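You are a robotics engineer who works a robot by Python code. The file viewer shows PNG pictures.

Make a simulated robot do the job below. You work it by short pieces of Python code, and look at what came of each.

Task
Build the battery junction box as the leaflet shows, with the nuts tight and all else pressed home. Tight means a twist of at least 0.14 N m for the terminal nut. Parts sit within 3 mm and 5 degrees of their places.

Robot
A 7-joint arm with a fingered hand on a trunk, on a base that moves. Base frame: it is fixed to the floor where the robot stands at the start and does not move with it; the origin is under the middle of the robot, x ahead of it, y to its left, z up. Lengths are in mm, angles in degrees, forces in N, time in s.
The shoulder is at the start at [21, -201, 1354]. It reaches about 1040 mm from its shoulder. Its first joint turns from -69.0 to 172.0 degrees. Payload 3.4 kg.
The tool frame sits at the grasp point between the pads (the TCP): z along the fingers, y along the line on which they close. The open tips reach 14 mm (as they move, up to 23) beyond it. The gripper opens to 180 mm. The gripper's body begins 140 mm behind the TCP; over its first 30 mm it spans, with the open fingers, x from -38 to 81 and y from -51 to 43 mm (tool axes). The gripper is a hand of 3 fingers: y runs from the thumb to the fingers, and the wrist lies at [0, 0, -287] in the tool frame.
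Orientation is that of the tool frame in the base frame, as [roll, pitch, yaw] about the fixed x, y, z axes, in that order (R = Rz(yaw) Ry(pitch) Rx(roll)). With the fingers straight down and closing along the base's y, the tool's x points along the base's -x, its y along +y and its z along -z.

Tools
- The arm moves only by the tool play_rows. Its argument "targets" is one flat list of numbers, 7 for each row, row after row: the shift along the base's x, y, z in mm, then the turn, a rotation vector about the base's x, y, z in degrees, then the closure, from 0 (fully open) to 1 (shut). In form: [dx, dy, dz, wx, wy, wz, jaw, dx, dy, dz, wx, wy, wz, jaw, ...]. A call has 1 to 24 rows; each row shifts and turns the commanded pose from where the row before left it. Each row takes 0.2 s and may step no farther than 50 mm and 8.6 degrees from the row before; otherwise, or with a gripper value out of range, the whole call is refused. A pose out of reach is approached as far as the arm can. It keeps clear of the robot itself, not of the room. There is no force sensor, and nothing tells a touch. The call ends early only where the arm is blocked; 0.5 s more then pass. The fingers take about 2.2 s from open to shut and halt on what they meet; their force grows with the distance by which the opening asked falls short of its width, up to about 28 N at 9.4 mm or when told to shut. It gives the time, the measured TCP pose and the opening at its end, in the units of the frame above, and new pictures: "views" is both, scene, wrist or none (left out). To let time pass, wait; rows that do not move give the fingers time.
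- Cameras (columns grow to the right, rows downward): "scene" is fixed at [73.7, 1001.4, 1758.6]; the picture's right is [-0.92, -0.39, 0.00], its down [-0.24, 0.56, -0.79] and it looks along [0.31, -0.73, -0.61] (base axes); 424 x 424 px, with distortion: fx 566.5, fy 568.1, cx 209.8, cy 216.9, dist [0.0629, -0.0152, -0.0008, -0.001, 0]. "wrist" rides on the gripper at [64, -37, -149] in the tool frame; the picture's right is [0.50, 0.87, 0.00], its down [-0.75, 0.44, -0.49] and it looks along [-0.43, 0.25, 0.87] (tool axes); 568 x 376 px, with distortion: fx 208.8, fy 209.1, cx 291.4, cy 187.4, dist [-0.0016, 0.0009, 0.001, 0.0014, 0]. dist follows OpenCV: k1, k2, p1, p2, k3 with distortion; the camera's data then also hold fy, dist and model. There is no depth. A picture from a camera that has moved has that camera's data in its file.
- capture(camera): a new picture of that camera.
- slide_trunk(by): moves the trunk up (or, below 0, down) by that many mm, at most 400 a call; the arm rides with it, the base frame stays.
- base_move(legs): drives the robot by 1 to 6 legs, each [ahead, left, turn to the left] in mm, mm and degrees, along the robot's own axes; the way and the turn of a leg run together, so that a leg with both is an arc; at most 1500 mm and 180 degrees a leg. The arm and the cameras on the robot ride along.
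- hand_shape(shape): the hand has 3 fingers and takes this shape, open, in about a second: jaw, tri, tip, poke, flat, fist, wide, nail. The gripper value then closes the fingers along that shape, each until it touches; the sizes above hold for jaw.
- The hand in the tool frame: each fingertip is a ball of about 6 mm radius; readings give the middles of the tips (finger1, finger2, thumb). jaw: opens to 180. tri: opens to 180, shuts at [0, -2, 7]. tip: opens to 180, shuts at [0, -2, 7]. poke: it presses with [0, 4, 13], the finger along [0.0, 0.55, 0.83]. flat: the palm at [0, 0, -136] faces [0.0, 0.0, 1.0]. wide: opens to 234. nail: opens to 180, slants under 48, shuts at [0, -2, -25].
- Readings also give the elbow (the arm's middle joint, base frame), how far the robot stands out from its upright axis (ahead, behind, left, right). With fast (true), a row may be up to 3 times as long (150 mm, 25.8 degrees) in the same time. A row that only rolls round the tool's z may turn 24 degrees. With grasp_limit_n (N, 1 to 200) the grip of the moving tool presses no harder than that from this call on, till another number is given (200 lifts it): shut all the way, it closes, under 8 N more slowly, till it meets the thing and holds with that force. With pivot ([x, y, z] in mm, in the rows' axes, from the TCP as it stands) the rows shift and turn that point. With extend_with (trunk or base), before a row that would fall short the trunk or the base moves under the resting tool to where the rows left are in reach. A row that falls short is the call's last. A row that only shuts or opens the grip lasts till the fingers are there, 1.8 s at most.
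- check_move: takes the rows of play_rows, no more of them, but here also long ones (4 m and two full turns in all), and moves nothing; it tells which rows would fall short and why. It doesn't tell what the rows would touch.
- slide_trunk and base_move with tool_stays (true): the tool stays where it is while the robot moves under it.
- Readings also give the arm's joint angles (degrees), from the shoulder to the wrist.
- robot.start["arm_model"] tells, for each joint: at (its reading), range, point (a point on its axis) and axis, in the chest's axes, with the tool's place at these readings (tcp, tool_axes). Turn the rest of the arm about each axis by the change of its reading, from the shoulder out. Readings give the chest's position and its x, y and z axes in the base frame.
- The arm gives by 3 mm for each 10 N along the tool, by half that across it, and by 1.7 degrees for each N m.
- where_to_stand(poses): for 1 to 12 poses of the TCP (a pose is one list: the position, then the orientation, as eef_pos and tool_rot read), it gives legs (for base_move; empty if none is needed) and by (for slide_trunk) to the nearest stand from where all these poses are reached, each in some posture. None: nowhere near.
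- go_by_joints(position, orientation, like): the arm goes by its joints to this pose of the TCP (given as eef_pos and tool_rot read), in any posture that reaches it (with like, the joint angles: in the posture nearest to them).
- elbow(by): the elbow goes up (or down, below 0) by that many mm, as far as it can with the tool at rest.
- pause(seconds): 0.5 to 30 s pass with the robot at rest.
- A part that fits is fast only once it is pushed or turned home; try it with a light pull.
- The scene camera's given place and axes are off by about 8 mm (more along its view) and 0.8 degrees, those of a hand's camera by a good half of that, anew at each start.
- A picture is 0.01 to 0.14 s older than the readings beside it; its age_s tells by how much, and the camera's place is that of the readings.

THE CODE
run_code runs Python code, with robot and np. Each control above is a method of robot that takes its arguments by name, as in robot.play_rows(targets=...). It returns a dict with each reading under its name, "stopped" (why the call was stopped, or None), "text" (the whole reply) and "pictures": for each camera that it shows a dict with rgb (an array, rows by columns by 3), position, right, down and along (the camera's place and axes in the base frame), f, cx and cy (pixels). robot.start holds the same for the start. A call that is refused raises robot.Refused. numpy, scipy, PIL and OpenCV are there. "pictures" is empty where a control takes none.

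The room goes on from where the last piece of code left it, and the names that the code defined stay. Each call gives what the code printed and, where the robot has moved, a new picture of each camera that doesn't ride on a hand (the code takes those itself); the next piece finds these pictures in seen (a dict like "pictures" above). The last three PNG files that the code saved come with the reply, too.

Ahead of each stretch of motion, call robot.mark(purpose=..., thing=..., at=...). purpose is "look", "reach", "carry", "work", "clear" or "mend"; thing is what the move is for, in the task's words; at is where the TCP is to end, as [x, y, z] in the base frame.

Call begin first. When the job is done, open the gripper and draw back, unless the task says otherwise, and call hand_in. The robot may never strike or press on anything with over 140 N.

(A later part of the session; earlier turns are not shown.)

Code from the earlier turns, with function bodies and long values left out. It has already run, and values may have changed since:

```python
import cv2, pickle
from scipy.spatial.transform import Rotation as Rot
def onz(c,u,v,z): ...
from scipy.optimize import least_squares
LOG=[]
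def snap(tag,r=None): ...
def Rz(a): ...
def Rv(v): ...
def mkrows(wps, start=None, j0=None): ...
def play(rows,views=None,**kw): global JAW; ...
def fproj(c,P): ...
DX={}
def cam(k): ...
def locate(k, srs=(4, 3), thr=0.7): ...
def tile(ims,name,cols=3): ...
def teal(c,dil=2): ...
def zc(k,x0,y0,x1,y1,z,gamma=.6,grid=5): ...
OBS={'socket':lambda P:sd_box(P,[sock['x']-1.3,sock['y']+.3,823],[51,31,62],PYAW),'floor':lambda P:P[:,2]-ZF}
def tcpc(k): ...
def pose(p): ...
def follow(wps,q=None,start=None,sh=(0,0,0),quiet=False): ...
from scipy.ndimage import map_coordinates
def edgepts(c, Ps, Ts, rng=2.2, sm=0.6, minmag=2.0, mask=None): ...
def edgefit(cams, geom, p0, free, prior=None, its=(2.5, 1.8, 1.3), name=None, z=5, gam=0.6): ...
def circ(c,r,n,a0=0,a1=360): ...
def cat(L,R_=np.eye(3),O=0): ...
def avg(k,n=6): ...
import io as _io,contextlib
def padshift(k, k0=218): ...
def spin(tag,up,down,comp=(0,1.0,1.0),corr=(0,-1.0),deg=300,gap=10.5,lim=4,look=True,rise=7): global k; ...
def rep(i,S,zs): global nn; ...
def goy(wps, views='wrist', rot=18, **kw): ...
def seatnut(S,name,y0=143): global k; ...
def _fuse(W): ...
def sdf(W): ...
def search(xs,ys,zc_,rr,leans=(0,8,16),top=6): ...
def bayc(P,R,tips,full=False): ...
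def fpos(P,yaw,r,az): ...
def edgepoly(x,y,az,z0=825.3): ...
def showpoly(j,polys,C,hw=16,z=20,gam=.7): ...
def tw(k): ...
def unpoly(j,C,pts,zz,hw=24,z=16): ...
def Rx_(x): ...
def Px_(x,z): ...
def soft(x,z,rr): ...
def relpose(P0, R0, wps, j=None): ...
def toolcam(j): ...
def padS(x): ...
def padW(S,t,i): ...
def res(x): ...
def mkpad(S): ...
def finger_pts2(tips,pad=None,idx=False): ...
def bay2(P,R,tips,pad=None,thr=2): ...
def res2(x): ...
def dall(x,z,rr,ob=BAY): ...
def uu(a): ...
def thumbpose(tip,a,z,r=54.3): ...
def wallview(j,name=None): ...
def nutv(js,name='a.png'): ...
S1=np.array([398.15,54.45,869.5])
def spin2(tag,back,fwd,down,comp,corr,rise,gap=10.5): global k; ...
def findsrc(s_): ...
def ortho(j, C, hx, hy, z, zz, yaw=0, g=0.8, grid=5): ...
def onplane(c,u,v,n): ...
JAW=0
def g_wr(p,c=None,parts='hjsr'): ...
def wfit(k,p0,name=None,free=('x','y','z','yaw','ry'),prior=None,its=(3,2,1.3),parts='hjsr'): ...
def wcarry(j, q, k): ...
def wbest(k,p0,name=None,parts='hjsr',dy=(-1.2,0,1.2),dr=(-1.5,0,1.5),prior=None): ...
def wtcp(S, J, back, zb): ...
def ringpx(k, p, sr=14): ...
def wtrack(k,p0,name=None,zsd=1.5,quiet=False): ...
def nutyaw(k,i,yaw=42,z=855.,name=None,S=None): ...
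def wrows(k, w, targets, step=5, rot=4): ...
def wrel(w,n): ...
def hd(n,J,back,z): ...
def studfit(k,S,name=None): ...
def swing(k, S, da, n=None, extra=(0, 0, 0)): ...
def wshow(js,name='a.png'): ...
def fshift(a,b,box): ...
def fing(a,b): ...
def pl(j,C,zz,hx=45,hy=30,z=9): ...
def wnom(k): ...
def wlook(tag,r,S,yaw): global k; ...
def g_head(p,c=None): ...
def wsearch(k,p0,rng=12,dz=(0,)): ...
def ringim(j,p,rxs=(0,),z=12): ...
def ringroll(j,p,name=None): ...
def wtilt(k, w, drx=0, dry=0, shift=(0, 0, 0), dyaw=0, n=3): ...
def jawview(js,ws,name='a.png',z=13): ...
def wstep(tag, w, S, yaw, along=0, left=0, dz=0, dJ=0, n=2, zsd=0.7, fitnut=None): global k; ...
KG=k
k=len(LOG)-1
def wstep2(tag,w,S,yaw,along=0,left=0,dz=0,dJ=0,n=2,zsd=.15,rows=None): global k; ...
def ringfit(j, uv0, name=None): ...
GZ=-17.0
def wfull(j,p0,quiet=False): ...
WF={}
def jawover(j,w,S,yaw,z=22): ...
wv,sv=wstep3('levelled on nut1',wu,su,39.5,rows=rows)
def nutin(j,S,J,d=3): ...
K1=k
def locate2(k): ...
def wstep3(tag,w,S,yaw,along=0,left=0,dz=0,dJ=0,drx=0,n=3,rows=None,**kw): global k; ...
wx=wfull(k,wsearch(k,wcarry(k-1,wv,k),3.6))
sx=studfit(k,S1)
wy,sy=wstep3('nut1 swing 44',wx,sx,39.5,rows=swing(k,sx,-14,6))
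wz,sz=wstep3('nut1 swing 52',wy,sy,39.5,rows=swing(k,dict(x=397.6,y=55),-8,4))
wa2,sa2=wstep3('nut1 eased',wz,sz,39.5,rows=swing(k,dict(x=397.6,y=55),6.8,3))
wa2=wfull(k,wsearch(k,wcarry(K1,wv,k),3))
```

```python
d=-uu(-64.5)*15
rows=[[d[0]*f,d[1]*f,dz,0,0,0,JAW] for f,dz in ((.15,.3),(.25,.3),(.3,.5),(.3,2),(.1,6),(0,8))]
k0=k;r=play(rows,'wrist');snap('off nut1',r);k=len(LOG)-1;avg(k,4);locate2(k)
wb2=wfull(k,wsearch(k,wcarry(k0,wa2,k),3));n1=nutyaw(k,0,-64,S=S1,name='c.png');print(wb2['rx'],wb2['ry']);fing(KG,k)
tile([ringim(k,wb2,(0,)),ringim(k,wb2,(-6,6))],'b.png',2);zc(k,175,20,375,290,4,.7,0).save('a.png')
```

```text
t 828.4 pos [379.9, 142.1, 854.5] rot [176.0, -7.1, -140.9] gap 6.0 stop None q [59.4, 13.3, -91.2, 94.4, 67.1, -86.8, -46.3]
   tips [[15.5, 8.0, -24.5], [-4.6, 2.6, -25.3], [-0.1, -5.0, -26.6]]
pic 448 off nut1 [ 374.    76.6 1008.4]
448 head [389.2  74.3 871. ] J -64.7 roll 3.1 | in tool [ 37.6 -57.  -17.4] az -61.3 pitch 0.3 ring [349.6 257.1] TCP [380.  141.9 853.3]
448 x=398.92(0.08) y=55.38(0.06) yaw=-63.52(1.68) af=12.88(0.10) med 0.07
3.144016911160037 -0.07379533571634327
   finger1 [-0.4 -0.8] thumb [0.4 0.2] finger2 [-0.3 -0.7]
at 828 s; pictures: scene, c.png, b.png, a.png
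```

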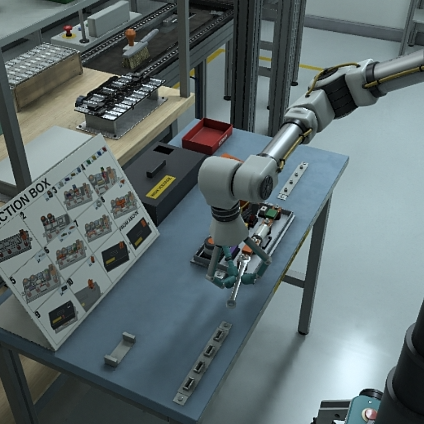

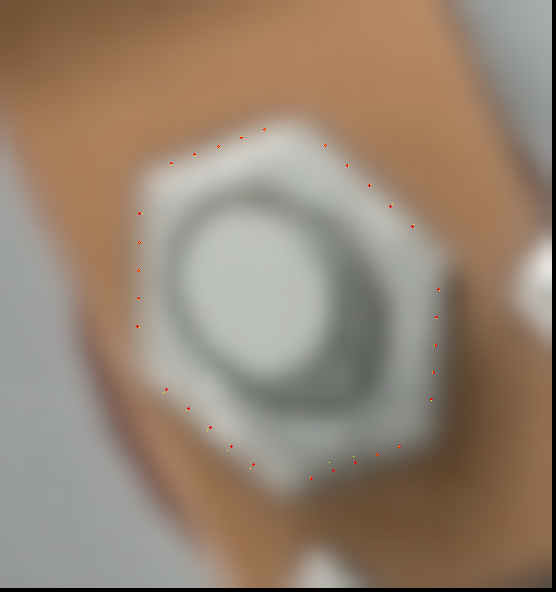

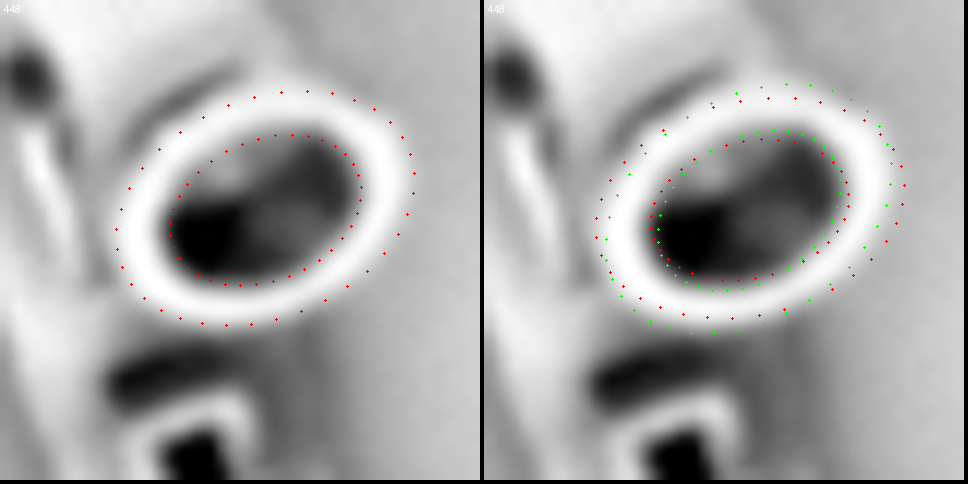

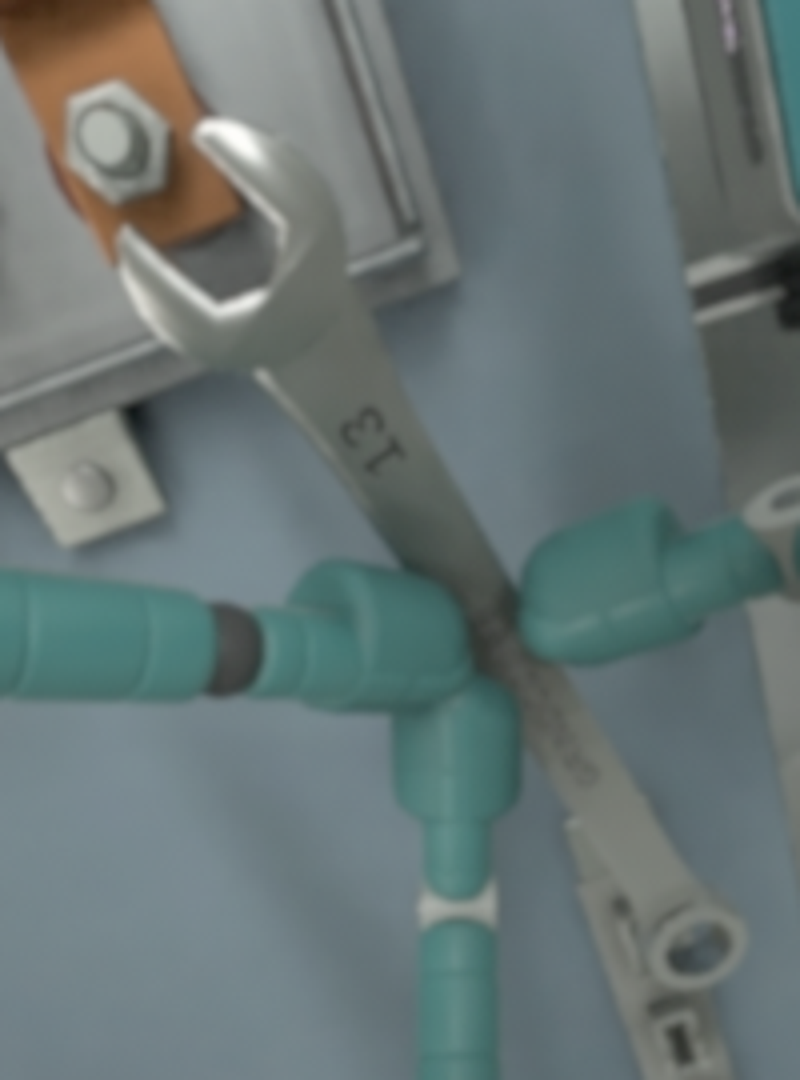

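```python
c=cam(k);R0,O=pose(wb2);C=O+R0@[-wb2['L'],0,wb2['hr']]
q=edgefit([c],lambda q,i:cat([circ((0,0,0),q['ri'],24),circ((0,0,0),q['ro'],24)],Rz(wb2['yaw'])@Rv([q['rx'],q['ry'],0]),C+[q['x'],q['y'],0]),dict(x=0,y=0,rx=0,ry=0,ri=6.8,ro=10.5),['x','y','rx','ri','ro'],its=(1.8,1.3))
n2=nutyaw(379,1,42);n3=nutyaw(276,2,46)
for j in (301,298,295): nutyaw(j,1,42)
for j in (273,): nutyaw(j,2,44)
KW=k;WW=dict(wb2,rx=q['rx']);print(WW['rx'])
def wpose(k,w,H,J,drx=0):
    # TCP pose that brings the head to H with jaw azimuth J (tilt about the handle drx)
    P_,R_=tcpc(k);O=np.array([w['x'],w['y'],w['z']]);T=Rz(J-15-w['yaw'])@Rv(np.r_[uu(w['yaw'])*drx,0]);return np.array(H)+T@(P_-O),T@R_
S2=dict(x=394.5,y=-15.8);J2=n2['yaw'];P,R=wpose(k,WW,hd(S2,J2,3.6,873),J2,-WW['rx'])
print(P,Rot.from_matrix(R).as_euler('xyz',degrees=True));follow([('n2',P,R)]);
```

```text
x=0.20(0.10) y=-0.41(0.12) rx=2.90(1.19) ri=7.02(0.09) ro=10.62(0.14) med 0.08
379 x=394.70(0.08) y=-15.94(0.09) yaw=45.12(2.16) af=13.17(0.13) med 0.18
276 x=389.91(0.16) y=-99.13(0.12) yaw=46.31(3.20) af=13.14(0.21) med 0.10
301 x=394.90(0.13) y=-14.69(0.16) yaw=43.60(3.29) af=13.03(0.21) med 0.09
298 x=394.85(0.14) y=-15.86(0.27) yaw=24.90(5.02) af=11.79(0.30) med 0.09
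295 x=394.60(0.22) y=-15.30(0.17) yaw=18.44(4.26) af=13.68(0.27) med 0.19
273 x=389.73(0.14) y=-99.34(0.12) yaw=68.60(3.22) af=13.45(0.19) med 0.11
2.8972551474963035
[331.9 -50.7 855.1] [174.4  -9.6 -30.7]
  n2           [  72.   37. -118.  124.   50.  -78. -139.] err 0.0
at 828 s; pictures: none, as the robot has not moved
```

```python
J0=WW['yaw']+15;J2=44.5;H0=np.array([WW['x'],WW['y'],WW['z']]);H1=hd(S2,J2,3.6,873);N=15;wps=[]
for i in range(1,N+1):
    t=i/N;H=H0+(H1-H0)*t+[-8*np.sin(np.pi*t),0,7*min(1,t*7,(1-t)*5)];P,R=wpose(k,WW,H,J0+(J2-J0)*t,-2.5*t);wps.append((P,R,None,30))
robot.mark(purpose='carry',thing='wrench',at=P.tolist())
wc2,sc2=wstep3('over nut2',WW,S2,44.5,rows=mkrows(wps));fing(KW,k)
zc(k,165,15,295,145,7,.7,0).save('a.png');tile([ringim(k,wc2,(0,)),ringim(k,wc2,(-6,6))],'b.png',2)
```

```text
t 831.9 pos [331.9, -50.8, 855.1] rot [174.6, -8.8, -31.4] gap 6.1 stop None q [72.5, 36.4, -117.7, 124.1, 51.2, -78.9, -138.6]
   tips [[15.5, 8.0, -24.5], [-4.6, 2.6, -25.3], [-0.1, -5.0, -26.6]]
pic 449 over nut2 [ 391.7  -29.3 1008.5]
449 head [392.4 -19.9 871.8] J 44.1 roll 2.7 | in tool [ 38.3 -56.6 -16.5] az -61.1 pitch -0.5 ring [350.2 258.2] TCP [331.4 -50.3 854.7]
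   stud x=394.16(0.08) y=-15.86(0.11) med 0.13
   nut in jaw: along 4.1 left 1.7, jaw-nut yaw -0.4, head z 871.8
   finger1 [ 0.7 -0.1] thumb [ 0.2 -1.8] finger2 [ 1.1 -0.4]
at 832 s; pictures: scene, a.png, b.png
```

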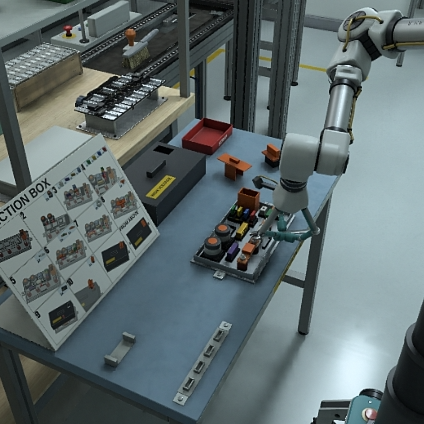

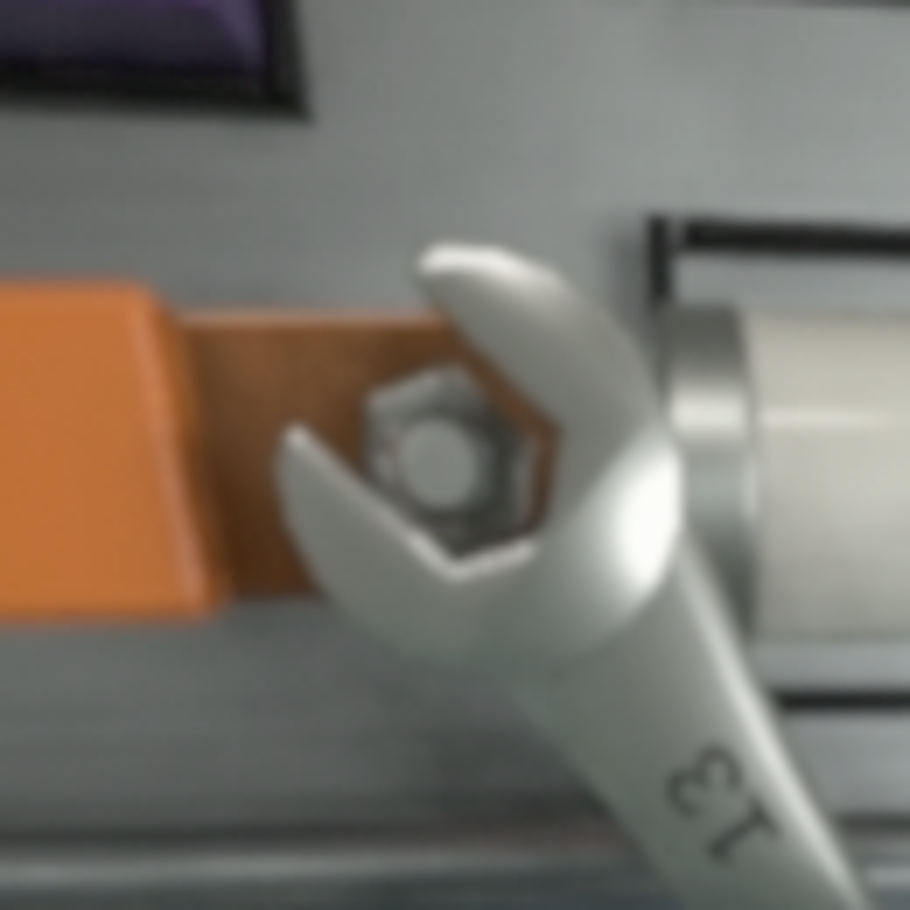

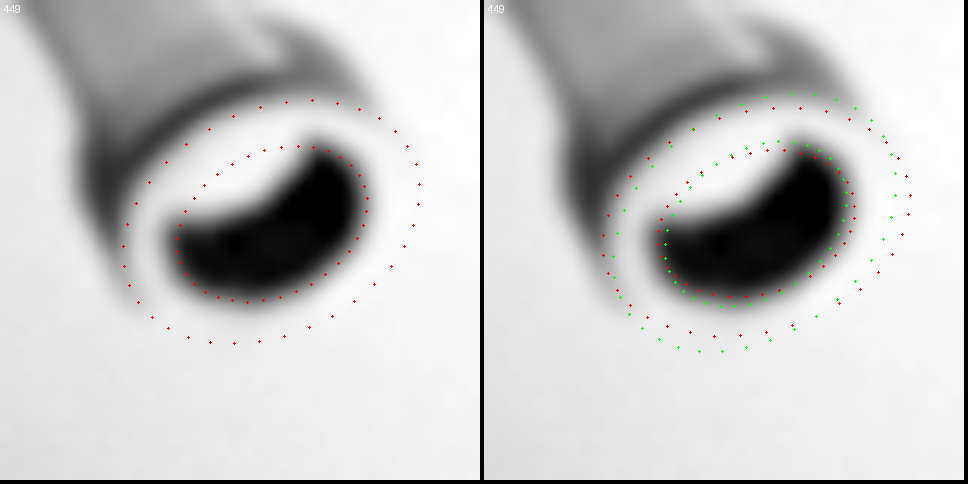

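```python
robot.mark(purpose='work',thing='terminal nut',at=(tcpc(k)[0]+[-1,2,-14]).tolist())
rows=wtilt(k,wc2,-.8,0,np.r_[uu(44)*.7+uu(134)*1.9,-3.5],.4,2)+[[0,0,-2.4,0,0,0,JAW]]*2
wd2,sd2=wstep3('just above nut2',wc2,sc2,44.5,rows=rows);nutin(k,sd2,wd2['yaw']+15,0)
tile([jawover(k,wd2,sd2,44.5)],'b.png',2);zc(k,185,35,285,135,8,.7,0).save('a.png')
```

```text
t 833.1 pos [331.7, -49.6, 846.5] rot [174.4, -9.8, -31.2] gap 6.1 stop None q [71.6, 35.5, -118.4, 123.1, 49.6, -79.0, -138.1]
   tips [[15.5, 8.0, -24.5], [-4.6, 2.6, -25.3], [-0.1, -5.0, -26.6]]
pic 450 just above nut2 [ 390.5  -24.9 1001.1]
450 head [392.4 -17.3 862.8] J 44.4 roll 1.6 | in tool [ 37.4 -57.3 -15.9] az -61.3 pitch -0.9 ring [350.1 258.2] TCP [332.  -49.1 846.2]
   stud x=394.37(0.08) y=-15.72(0.10) med 0.12
   nut in jaw: along 2.5 left -0.2, jaw-nut yaw -0.1, head z 862.8
   nut x=394.47(0.08) y=-16.34(0.13) yaw=44.00(2.01) af=13.76(0.14) med 0.06
at 833 s; pictures: scene, b.png, a.png
```

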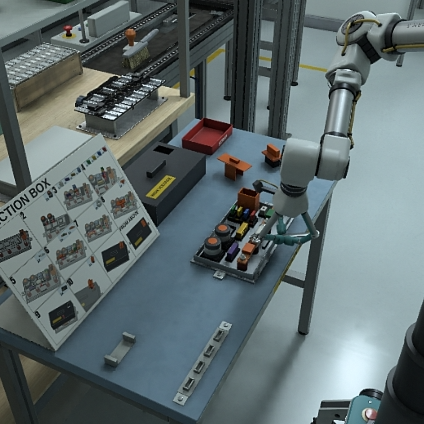

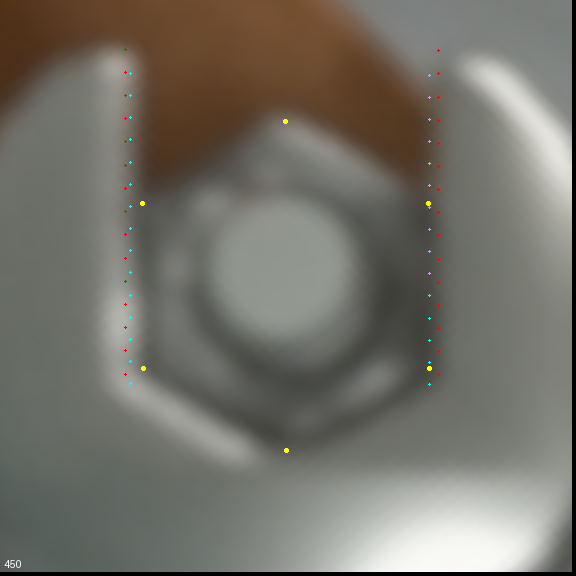

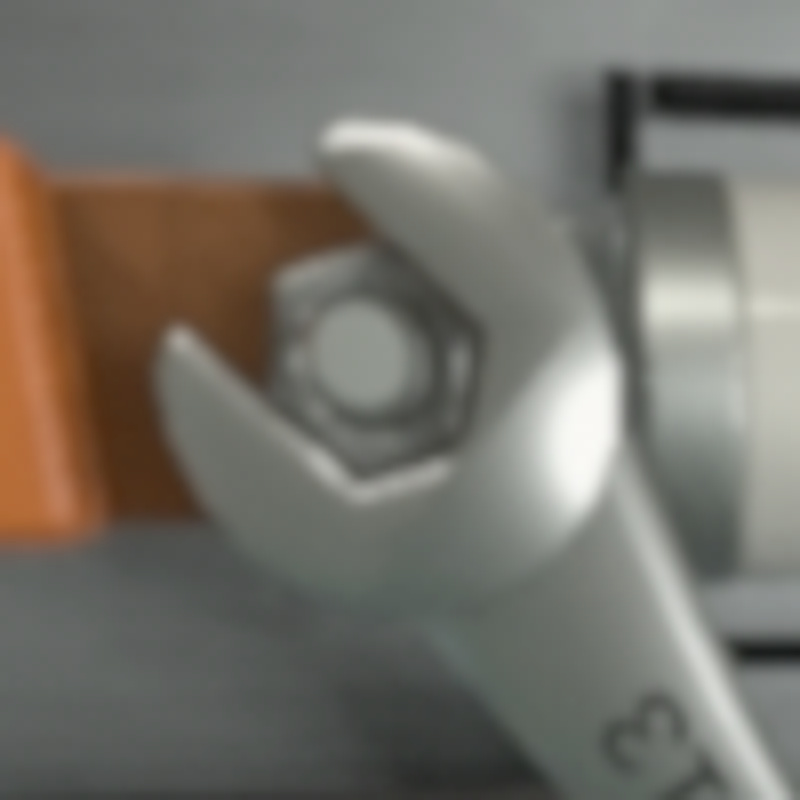

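```python
tile([ortho(k,(sd2['x'],sd2['y']),26,26,16,zz,yaw=-2.7,g=.7) for zz in (867.5,860)],'a.png',2)
print(mf if 'mf' in globals() else '', [ (n,OBS[n]) for n in ('mfuse','blk12','blk34')])
```

```text
[('mfuse', <function _fuse at 0x7f1d6c085760>), ('blk12', <function obox.<locals>.f at 0x7f1d6c084360>), ('blk34', <function obox.<locals>.f at 0x7f1d6c086200>)]
at 833 s; pictures: a.png
```

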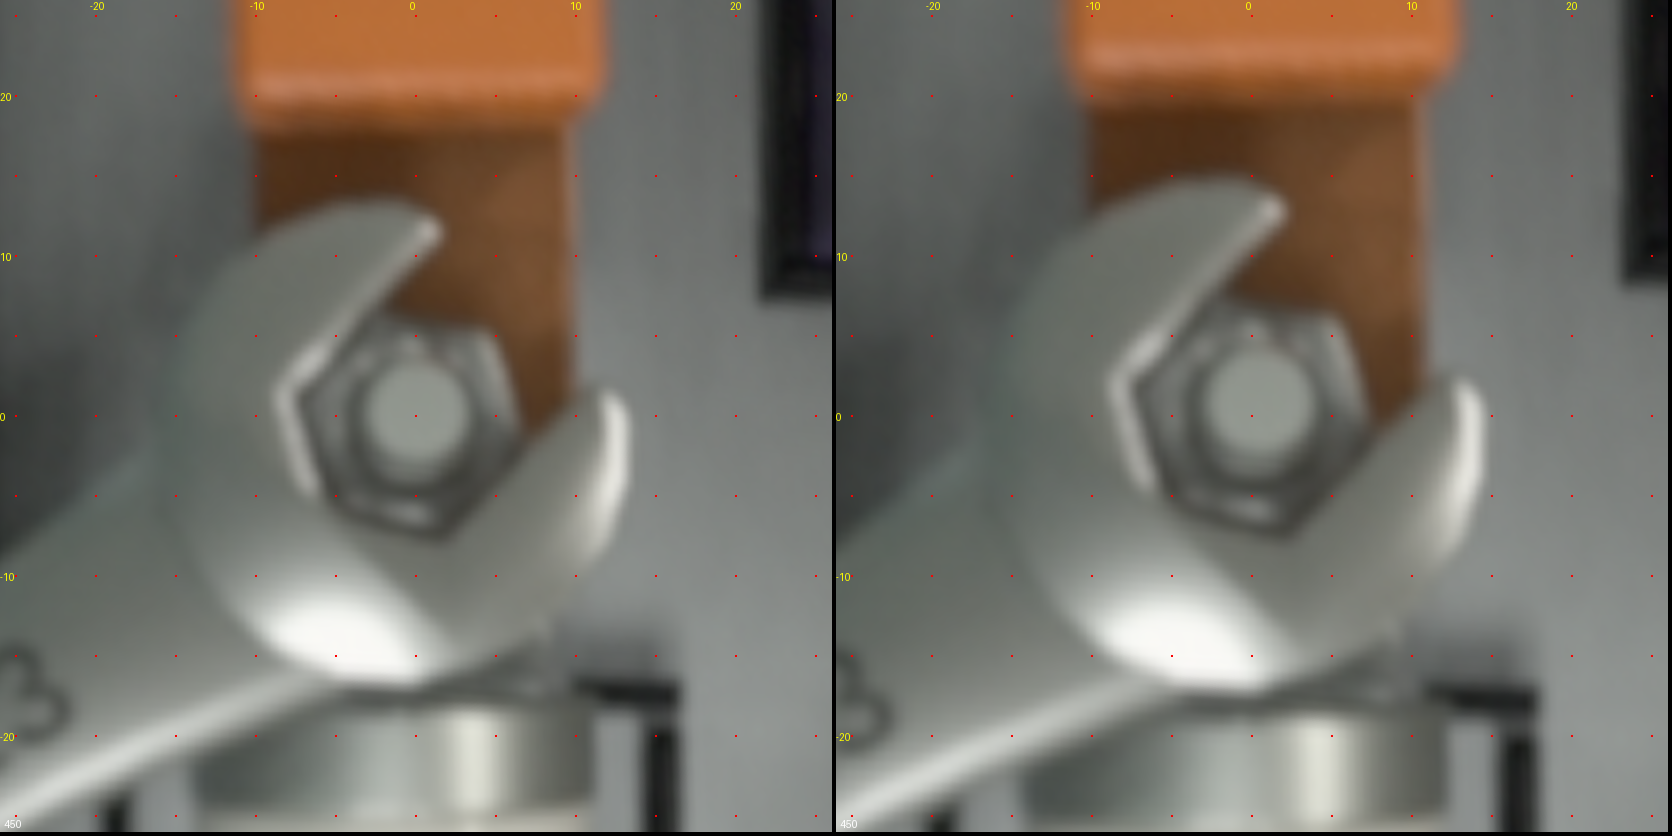

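```python
rows=wtilt(k,wd2,0,0,np.r_[-uu(44)*1.3+uu(134)*-.1,0],-1.5,2)+[[0,0,-1.0,0,0,0,JAW]]*3
we2,se2=wstep3('lowering on nut2',wd2,sd2,44.3,rows=rows);nutin(k,se2,we2['yaw']+15,1)
tile([jawover(k-1,wd2,sd2,44.3),jawover(k,we2,se2,44.3)],'b.png',2);tile([ringim(k-1,wd2,(0,)),ringim(k,we2,(0,))],'a.png',2)
```

```text
t 834.4 pos [330.0, -50.0, 844.3] rot [174.3, -10.0, -32.5] gap 6.1 stop None q [71.1, 35.3, -118.3, 122.8, 49.5, -79.4, -136.7]
   tips [[15.5, 8.0, -24.5], [-4.6, 2.6, -25.3], [-0.1, -5.0, -26.6]]
pic 451 lowering on nut2 [389.5 -27.  998. ]
451 head [391.2 -18.7 862.8] J 43.7 roll -1.6 | in tool [ 37.5 -57.5 -18.6] az -61.5 pitch 1.4 ring [349.2 255.1] TCP [330.2 -49.8 843.6]
   stud x=394.27(0.08) y=-15.79(0.11) med 0.12
   nut in jaw: along 4.2 left 0.0, jaw-nut yaw -0.6, head z 862.8
   nut x=394.50(0.08) y=-15.90(0.11) yaw=45.73(1.88) af=13.30(0.11) med 0.08
at 834 s; pictures: scene, b.png, a.png
```

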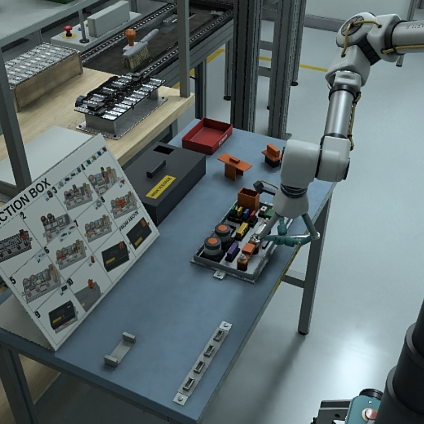

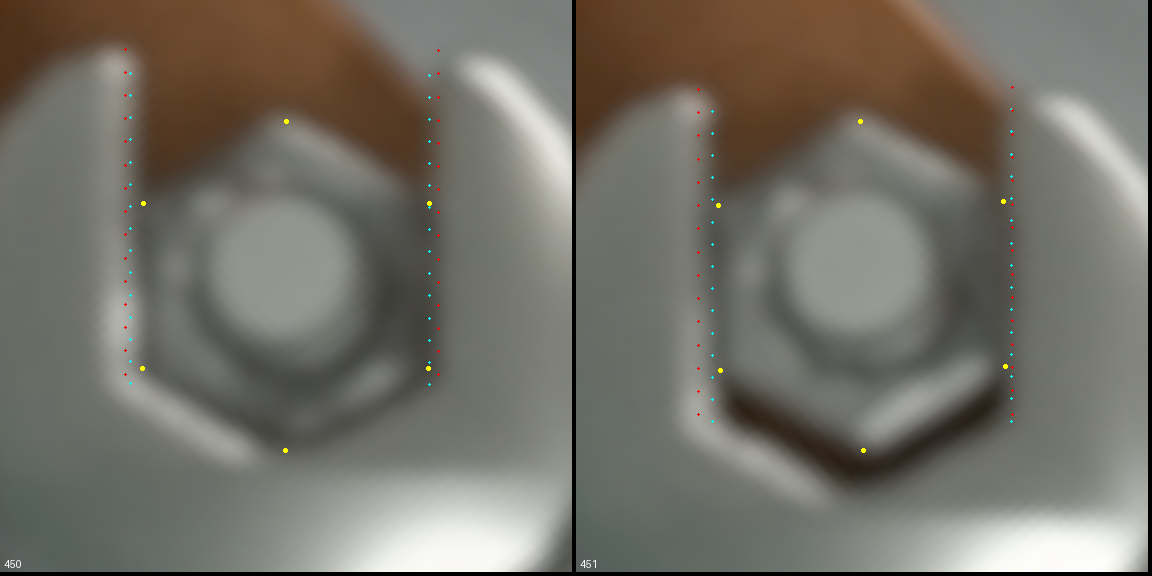

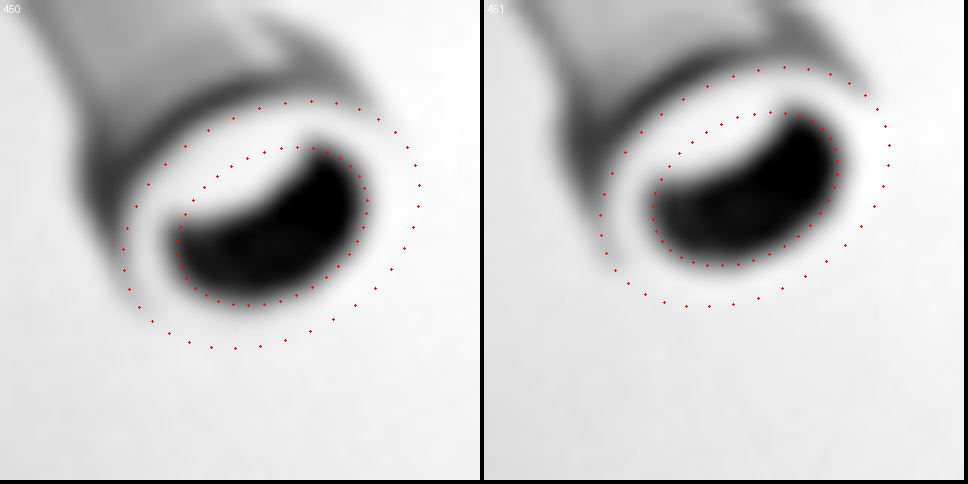

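```python
def wpitch(k,w,S,dp,shift=(0,0,0),dJ=0,n=4,zc_=862):
    # turn the hand about the jaw's cross axis through the nut (dp>0: nose down)
    H=np.array([S['x'],S['y'],zc_]);off=tcpc(k)[0]-H;v=np.r_[uu(w['yaw']+15+90)*dp,dJ]/n;rows=[]
    for i in range(n): o2=Rv(v)@off;rows.append([*(o2-off+np.array(shift)/n),*v,JAW]);off=o2
    return rows
rows=wpitch(k,we2,se2,8,np.r_[uu(44)*.9,1.8],-.6,5)
wf2,sf2=wstep3('pitched over nut2',we2,se2,44.8,rows=rows);nutin(k,sf2,wf2['yaw']+15,1);print(wf2['ry'])
tile([jawover(k-1,we2,se2,44.8),jawover(k,wf2,sf2,44.8)],'b.png',2);tile([ringim(k-1,we2,(0,)),ringim(k,wf2,(0,))],'a.png',2)
```

```text
t 835.8 pos [329.7, -48.2, 855.5] rot [166.4, -8.0, -31.7] gap 6.1 stop None q [73.3, 30.5, -116.2, 119.0, 61.0, -84.3, -139.6]
   tips [[15.5, 8.0, -24.5], [-4.6, 2.6, -25.3], [-0.1, -5.0, -26.6]]
pic 452 pitched over nut2 [403.3 -13.2 999.8]
452 head [392.6 -19.3 862.3] J 40.5 roll 13.9 | in tool [ 39.3 -56.6 -15. ] az -60.9 pitch -1.9 ring [353.2 258.8] TCP [328.9 -48.6 855.3]
   stud x=394.55(0.07) y=-15.60(0.12) med 0.12
   nut in jaw: along 3.9 left 1.6, jaw-nut yaw -4.3, head z 862.3
   nut x=394.78(0.07) y=-15.77(0.13) yaw=44.90(1.93) af=13.00(0.10) med 0.04
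9.546743071400185
at 836 s; pictures: scene, b.png, a.png
```

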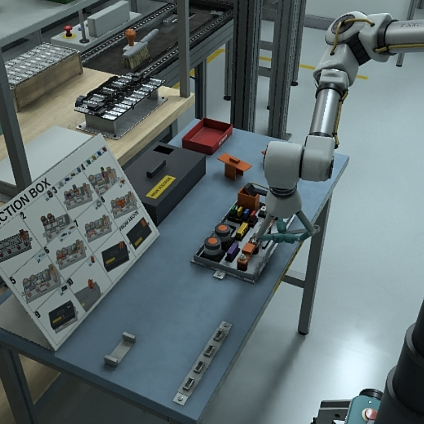

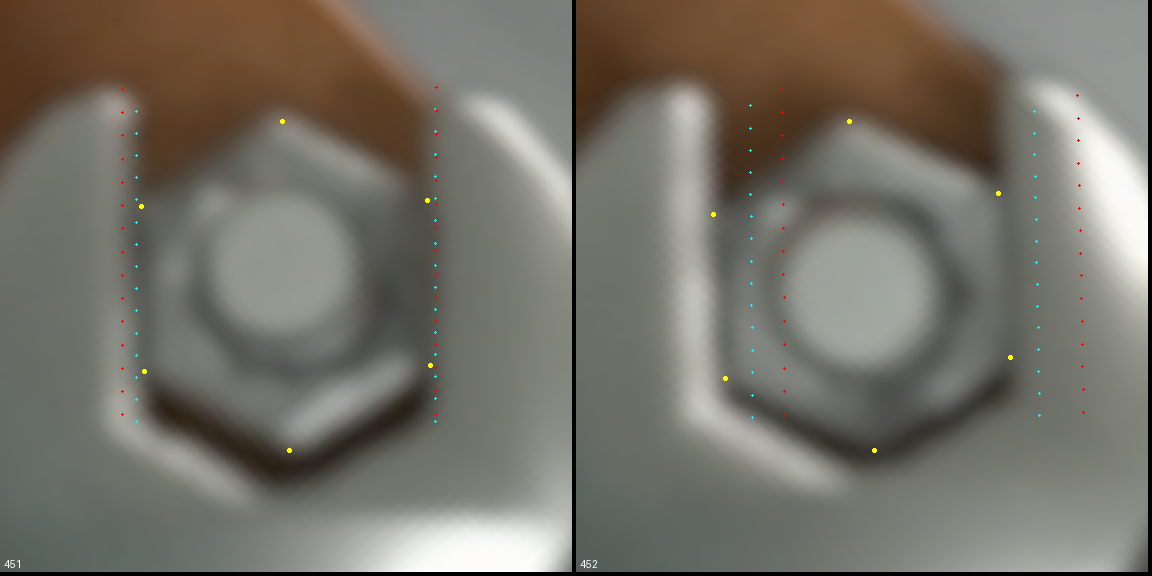

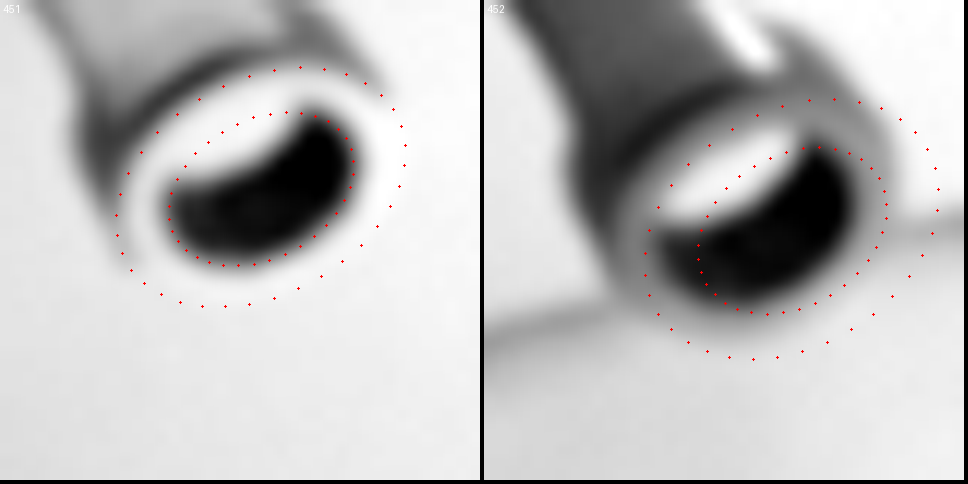

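```python
def ringfit2(j,p):
    c=dict(cam(j));a=c['rgb'].astype('f4');R0,O=pose(p);C=O+R0@[-p['L'],0,p['hr']];u=np.round(fproj(c,C[None])[0]).astype(int);sub=a[u[1]-14:u[1]+14,u[0]-16:u[0]+16]
    lo,hi=np.percentile(sub,1),np.percentile(sub,99);c['rgb']=np.clip((a-lo)/(hi-lo)*200+20,0,255).astype('u1')
    g=lambda q,i:cat([circ((0,0,0),p['ri'],26,80,320)],Rz(p['yaw'])@Rv([q['rx'],p['ry'],0]),C+[q['x'],q['y'],0]);best=[]
    for al in (-5,-2.5,0,2.5,5):
        for le in (-3,0,3):
            d=uu(p['yaw'])*al+uu(p['yaw']+90)*le
            with contextlib.redirect_stdout(_io.StringIO()): q=edgefit([c],g,dict(x=d[0],y=d[1],rx=p['rx']),['x','y','rx'],prior={'rx':(p['rx'],3)},its=(2,1.3))
            M=edgepts(c,*g(q,0),1.1);e=((fproj(c,g(q,0)[0])-M[0])*M[1]).sum(1);best.append(((M[2]/(1+(e/.3)**2)).sum(),q))
    q=max(best,key=lambda t:t[0])[1];return fproj(c,(C+[q['x'],q['y'],0])[None])[0],q['rx']
def wfull(j,p0,quiet=False):
    c=cam(j);rp,rx=ringfit2(j,p0);p=dict(p0,rx=rx-.7);free=['x','y','z','yaw','ry'];P_,Rt=tcpc(j)
    for rng in (2.5,1.8,1.3):
        m=edgepts(c,*g_wr(p,c,'hj'),rng,mask=teal(c,1));wt_=np.r_[np.ones(28),np.ones(18)*.4]
        def f(x):
            q=dict(p,**dict(zip(free,x)));R_,O=pose(q)
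            return np.r_[((fproj(c,g_wr(q,c,'hj')[0])-m[0])*m[1]).sum(1)*np.minimum(m[2]/15,1)*wt_/.3,np.tile((fproj(c,(O+R_@[-q['L'],0,q['hr']])[None])[0]-rp)/1.5,40),np.tile(((Rt.T@(O+R_@[-68,0,3]-P_))[2]-(GZ-3))/.8,100)]
        r=least_squares(f,[p[n] for n in free],loss='soft_l1');p.update(zip(free,r.x))
    Rp,O=pose(p);ax=Rt.T@Rp[:,0];jy=Rp@Rz(15)[:,1];jx=Rp@Rz(15)[:,0]
    if not quiet: print(j,'head',O.round(1),'J %.1f jaw roll %.1f nose-down %.1f'%(p['yaw']+15,np.degrees(np.arcsin(jy[2])),-np.degrees(np.arcsin(jx[2]))),'| in tool',(Rt.T@(O-P_)).round(1),'az %.1f'%np.degrees(np.arctan2(ax[1],ax[0])),'pitch %.1f'%-np.degrees(np.arcsin(ax[2])),'ring',rp.round(1),'TCP',P_.round(1))
    return p
def wrel(w,n):
    R_,O=pose(w);Rj=R_@Rz(15);d=Rj.T@(np.array([n['x'],n['y'],861.])-O);J=np.degrees(np.arctan2(Rj[1,0],Rj[0,0]));print('   nut in jaw: along %.1f left %.1f, jaw-nut yaw %.1f, jaw underside at the nut %.1f'%(d[0],d[1],(J-n['yaw']+30)%60-30,861-d[2]))
wd2=wfull(450,wd2);wrel(wd2,dict(sd2,yaw=44.8));we2=wfull(451,we2);wrel(we2,dict(se2,yaw=44.8))
wf2=wfull(k,wcarry(450,wd2,k));wrel(wf2,dict(sf2,yaw=44.8));WF[k]=wf2
tile([jawover(k,wf2,sf2,44.8),ringim(k,wf2,(wf2['rx'],))],'b.png',2)
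```

```text
450 head [392.5 -17.5 862.9] J 44.4 jaw roll -0.2 nose-down 0.9 | in tool [ 37.6 -57.2 -16. ] az -61.3 pitch -0.8 ring [349.8 258.1] TCP [332.  -49.1 846.2]
   nut in jaw: along 2.6 left -0.1, jaw-nut yaw -0.4, jaw underside at the nut 862.9
451 head [391.2 -18.6 862.7] J 43.6 jaw roll -0.6 nose-down -1.0 | in tool [ 37.5 -57.6 -18.4] az -61.5 pitch 1.2 ring [349.4 255.1] TCP [330.2 -49.8 843.6]
   nut in jaw: along 4.1 left -0.0, jaw-nut yaw -1.1, jaw underside at the nut 862.7
452 head [391.6 -17.7 863.2] J 42.6 jaw roll 2.1 nose-down 8.0 | in tool [ 37.7 -57.2 -16.3] az -61.5 pitch -0.6 ring [350.5 258.3] TCP [328.9 -48.6 855.3]
   nut in jaw: along 3.9 left -0.5, jaw-nut yaw -2.0, jaw underside at the nut 862.6
at 836 s; pictures: b.png
```

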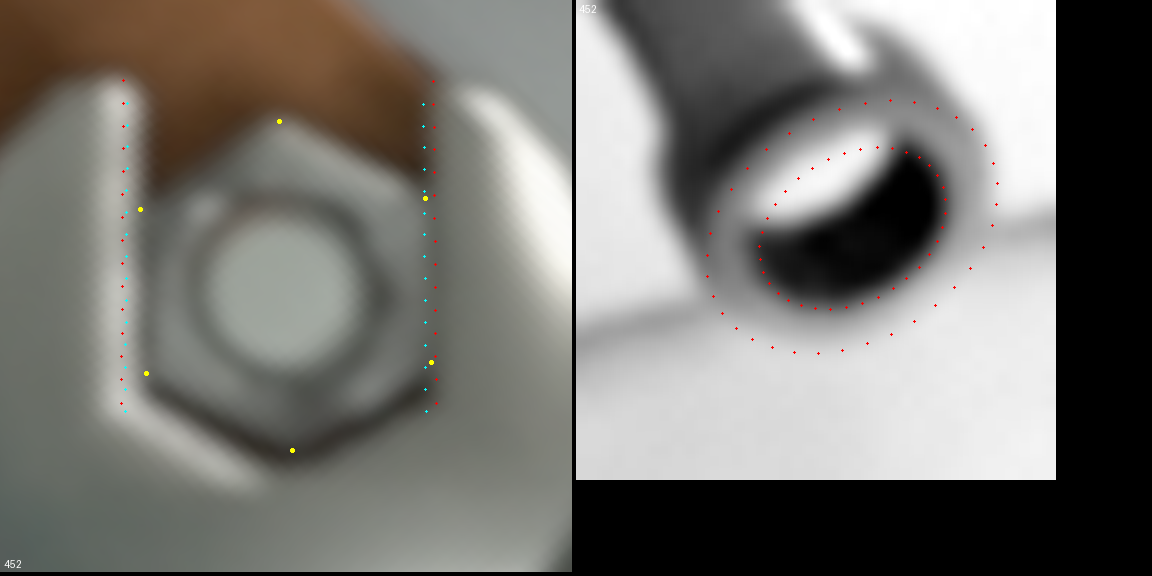

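```python
KR,WR=k,dict(wf2)
def wstep4(tag,S,yaw,rows,**kw):
    global k
    r=play(rows,'wrist',**kw);snap(tag,r);k=len(LOG)-1;avg(k,4);locate2(k)
    w2=wfull(k,wsearch(k,wcarry(KR,WR,k),3.6));WF[k]=w2;s=studfit(k,(S['x'],S['y']));wrel(w2,dict(s,yaw=yaw));return w2,s
rows=wtilt(k,wf2,0,0,np.r_[uu(44)*.3+uu(134)*-.5,-3.2],.8,5)
wg2,sg2=wstep4('lowering on nut2 b',sf2,44.8,rows);nutin(k,sg2,wg2['yaw']+15,1)
tile([jawover(k,wg2,sg2,44.8),ringim(k,wg2,(wg2['rx'],))],'b.png',2)
```

```text
t 837.2 pos [328.8, -49.4, 851.4] rot [166.4, -8.0, -31.2] gap 6.1 stop None q [73.1, 30.5, -116.5, 118.7, 60.7, -83.9, -140.3]
   tips [[15.5, 8.0, -24.5], [-4.6, 2.6, -25.3], [-0.1, -5.0, -26.6]]
pic 453 lowering on nut2 b [404.1 -12.9 997.9]
453 head [392.3 -18.5 871.8] J 42.9 jaw roll -12.1 nose-down 2.1 | in tool [ 39.9 -54.1 -27.1] az -59.3 pitch 8.5 ring [343.  249.4] TCP [329.4 -49.1 852.5]
   stud x=394.53(0.07) y=-15.63(0.12) med 0.11
   nut in jaw: along 4.0 left 2.8, jaw-nut yaw -2.1, jaw underside at the nut 871.3
   nut x=394.72(0.14) y=-15.61(0.13) yaw=45.29(2.37) af=13.02(0.19) med 0.02
at 837 s; pictures: scene, b.png
```

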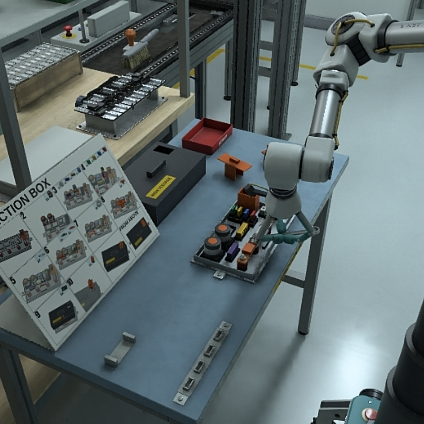

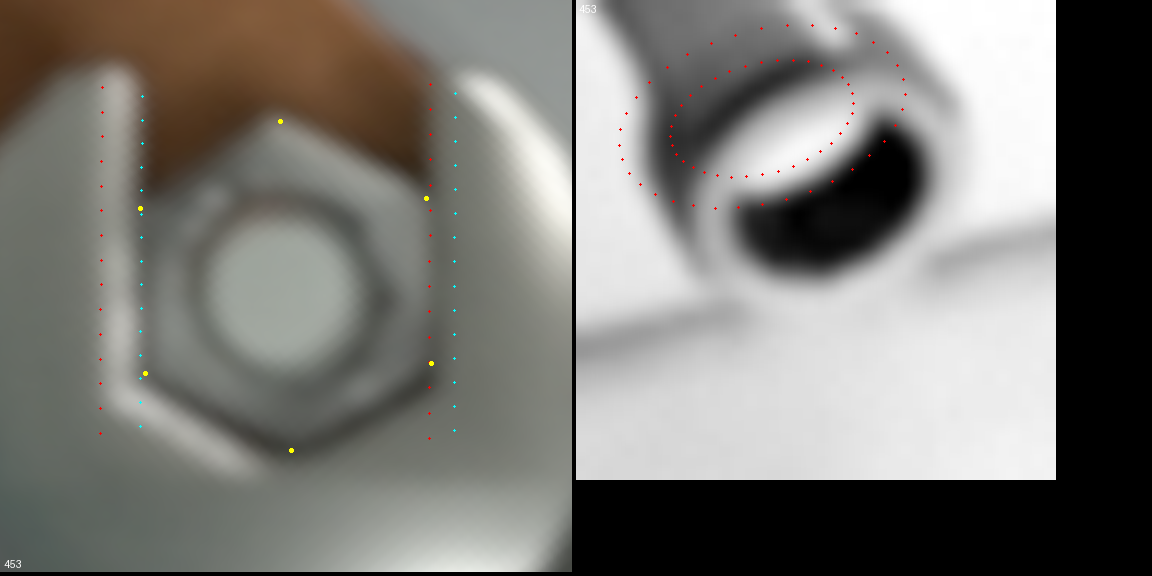

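```python
def ringfit2(j,p):
    c=dict(cam(j));a=c['rgb'].astype('f4');R0,O=pose(p);C=O+R0@[-p['L'],0,p['hr']];uv0=fproj(c,C[None])[0];u=np.round(uv0).astype(int);sub=a[u[1]-14:u[1]+14,u[0]-16:u[0]+16]
    lo,hi=np.percentile(sub,1),np.percentile(sub,99);c['rgb']=np.clip((a-lo)/(hi-lo)*200+20,0,255).astype('u1');gy=cv2.GaussianBlur(c['rgb'].astype('f4').mean(2),(0,0),.5)
    d=np.arange(-8,8.01,.25);X,Y=np.meshgrid(d,d);s=lambda r_:np.mean([map_coordinates(gy,[v[1]+Y,v[0]+X],order=1) for v in fproj(c,cat([circ((0,0,0),r_,22,80,320)],R0,C)[0])],0)
    M=s(8.0)-s(5.7);i=np.unravel_index(M.argmax(),M.shape);C2=onz(c,*(uv0+[X[i],Y[i]]),C[2])
    g=lambda q,i:cat([circ((0,0,0),p['ri'],26,80,320)],Rz(p['yaw'])@Rv([q['rx'],p['ry'],0]),C2+[q['x'],q['y'],0])
    with contextlib.redirect_stdout(_io.StringIO()): q=edgefit([c],g,dict(x=0,y=0,rx=p['rx']+.7),['x','y','rx'],prior={'rx':(p['rx']+.7,3)},its=(1.5,1.2))
    return fproj(c,(C2+[q['x'],q['y'],0])[None])[0],q['rx']
wg2=wfull(k,wcarry(KR,WR,k));wrel(wg2,dict(sg2,yaw=45))
rows=wtilt(k,wg2,0,0,np.r_[uu(134)*-2.4,0],.6,6)
wh2,sh2=wstep4('sweep right on nut2',sg2,45,rows);nutin(k,sh2,wh2['yaw']+15,1)
tile([jawover(k-1,wg2,sg2,45),jawover(k,wh2,sh2,45),ringim(k,wh2,(wh2['rx'],))],'b.png',3)
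```

```text
453 head [392.2 -17.5 863.1] J 43.3 jaw roll -0.8 nose-down 6.4 | in tool [ 38.2 -56.9 -19. ] az -61.0 pitch 1.7 ring [348.7 255.8] TCP [329.4 -49.1 852.5]
   nut in jaw: along 3.1 left -0.2, jaw-nut yaw -1.7, jaw underside at the nut 862.8
t 838.6 pos [331.6, -52.6, 852.6] rot [166.6, -7.9, -30.6] gap 6.1 stop None q [73.3, 30.8, -116.6, 118.7, 60.5, -83.7, -141.1]
   tips [[15.5, 8.0, -24.5], [-4.6, 2.6, -25.3], [-0.1, -5.0, -26.6]]
pic 454 sweep right on nut2 [404.6 -14.  997.1]
454 head [392.4 -17.4 861. ] J 45.5 jaw roll 1.1 nose-down 7.3 | in tool [ 36.2 -57.9 -17.6] az -62.9 pitch 0.6 ring [352.1 255.1] TCP [331.2 -51.2 852.1]
   stud x=394.62(0.07) y=-15.55(0.08) med 0.10
   nut in jaw: along 2.8 left -0.3, jaw-nut yaw 0.6, jaw underside at the nut 860.6
   nut x=394.74(0.12) y=-15.67(0.08) yaw=45.88(2.02) af=13.18(0.14) med 0.03
at 839 s; pictures: scene, b.png
```

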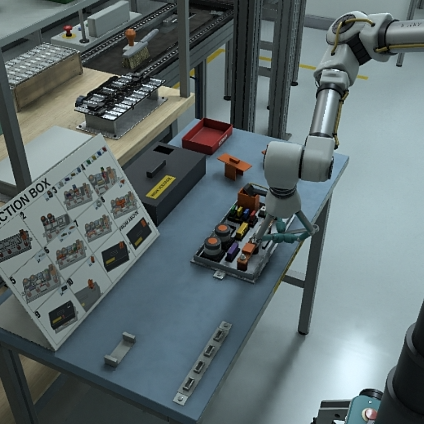

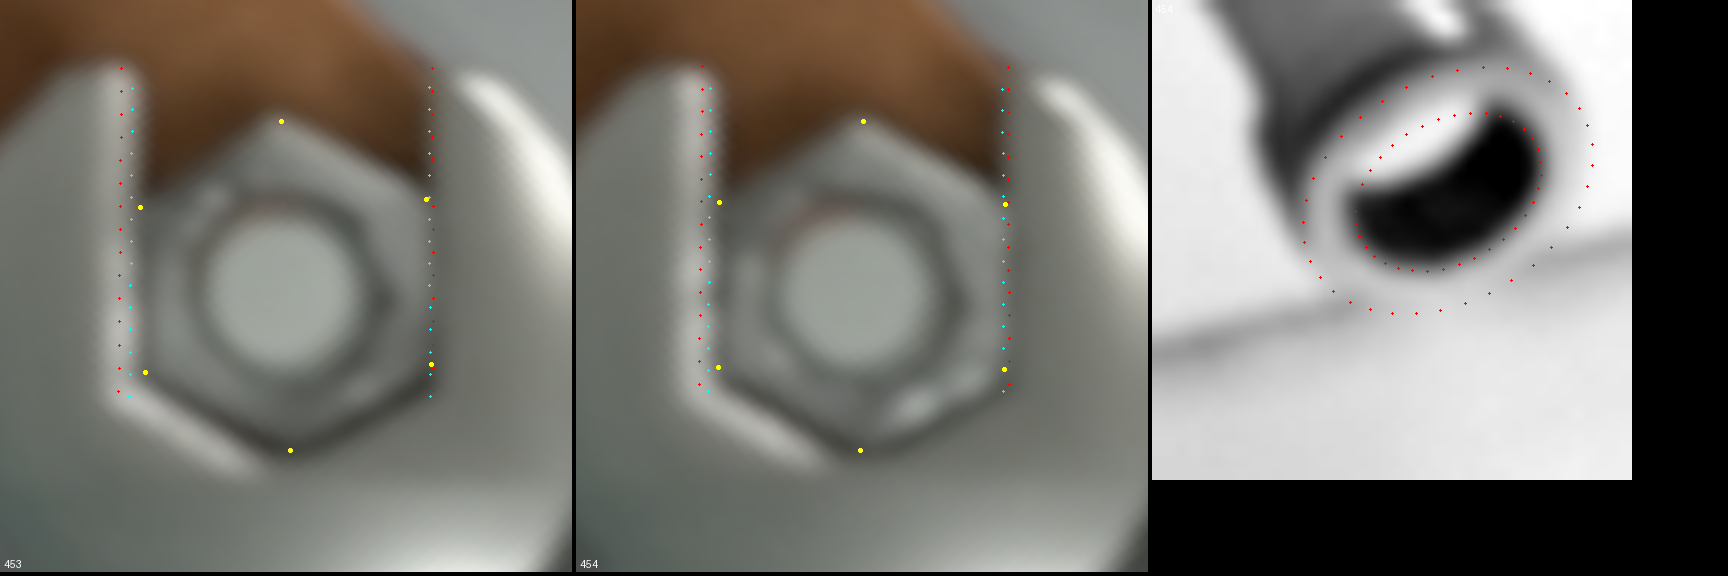

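```python
rows=wtilt(k,wh2,0,0,np.r_[uu(134)*2.4-uu(44)*.3,-2.2],-1.5,5)
wi2,si2=wstep4('settle on nut2',sh2,45.3,rows);nutin(k,si2,wi2['yaw']+15,1)
tile([jawover(k,wi2,si2,45.3),ringim(k,wi2,(wi2['rx'],))],'b.png',3)
```

```text
t 839.8 pos [329.6, -49.4, 849.7] rot [166.5, -7.9, -31.8] gap 6.1 stop None q [72.9, 30.5, -116.3, 118.4, 60.7, -83.7, -139.9]
   tips [[15.5, 8.0, -24.5], [-4.6, 2.6, -25.3], [-0.1, -5.0, -26.6]]
pic 455 settle on nut2 [403.4 -13.3 994.2]
455 head [392.4 -17.4 861. ] J 43.0 jaw roll -0.3 nose-down 6.2 | in tool [ 37.6 -57.  -19. ] az -61.2 pitch 1.7 ring [349.1 255. ] TCP [329.7 -48.8 850.4]
   stud x=394.67(0.09) y=-15.46(0.12) med 0.15
   nut in jaw: along 3.0 left -0.2, jaw-nut yaw -2.4, jaw underside at the nut 860.7
   nut x=394.78(0.13) y=-15.58(0.11) yaw=44.77(2.18) af=13.16(0.16) med 0.01
at 840 s; pictures: scene, b.png
```

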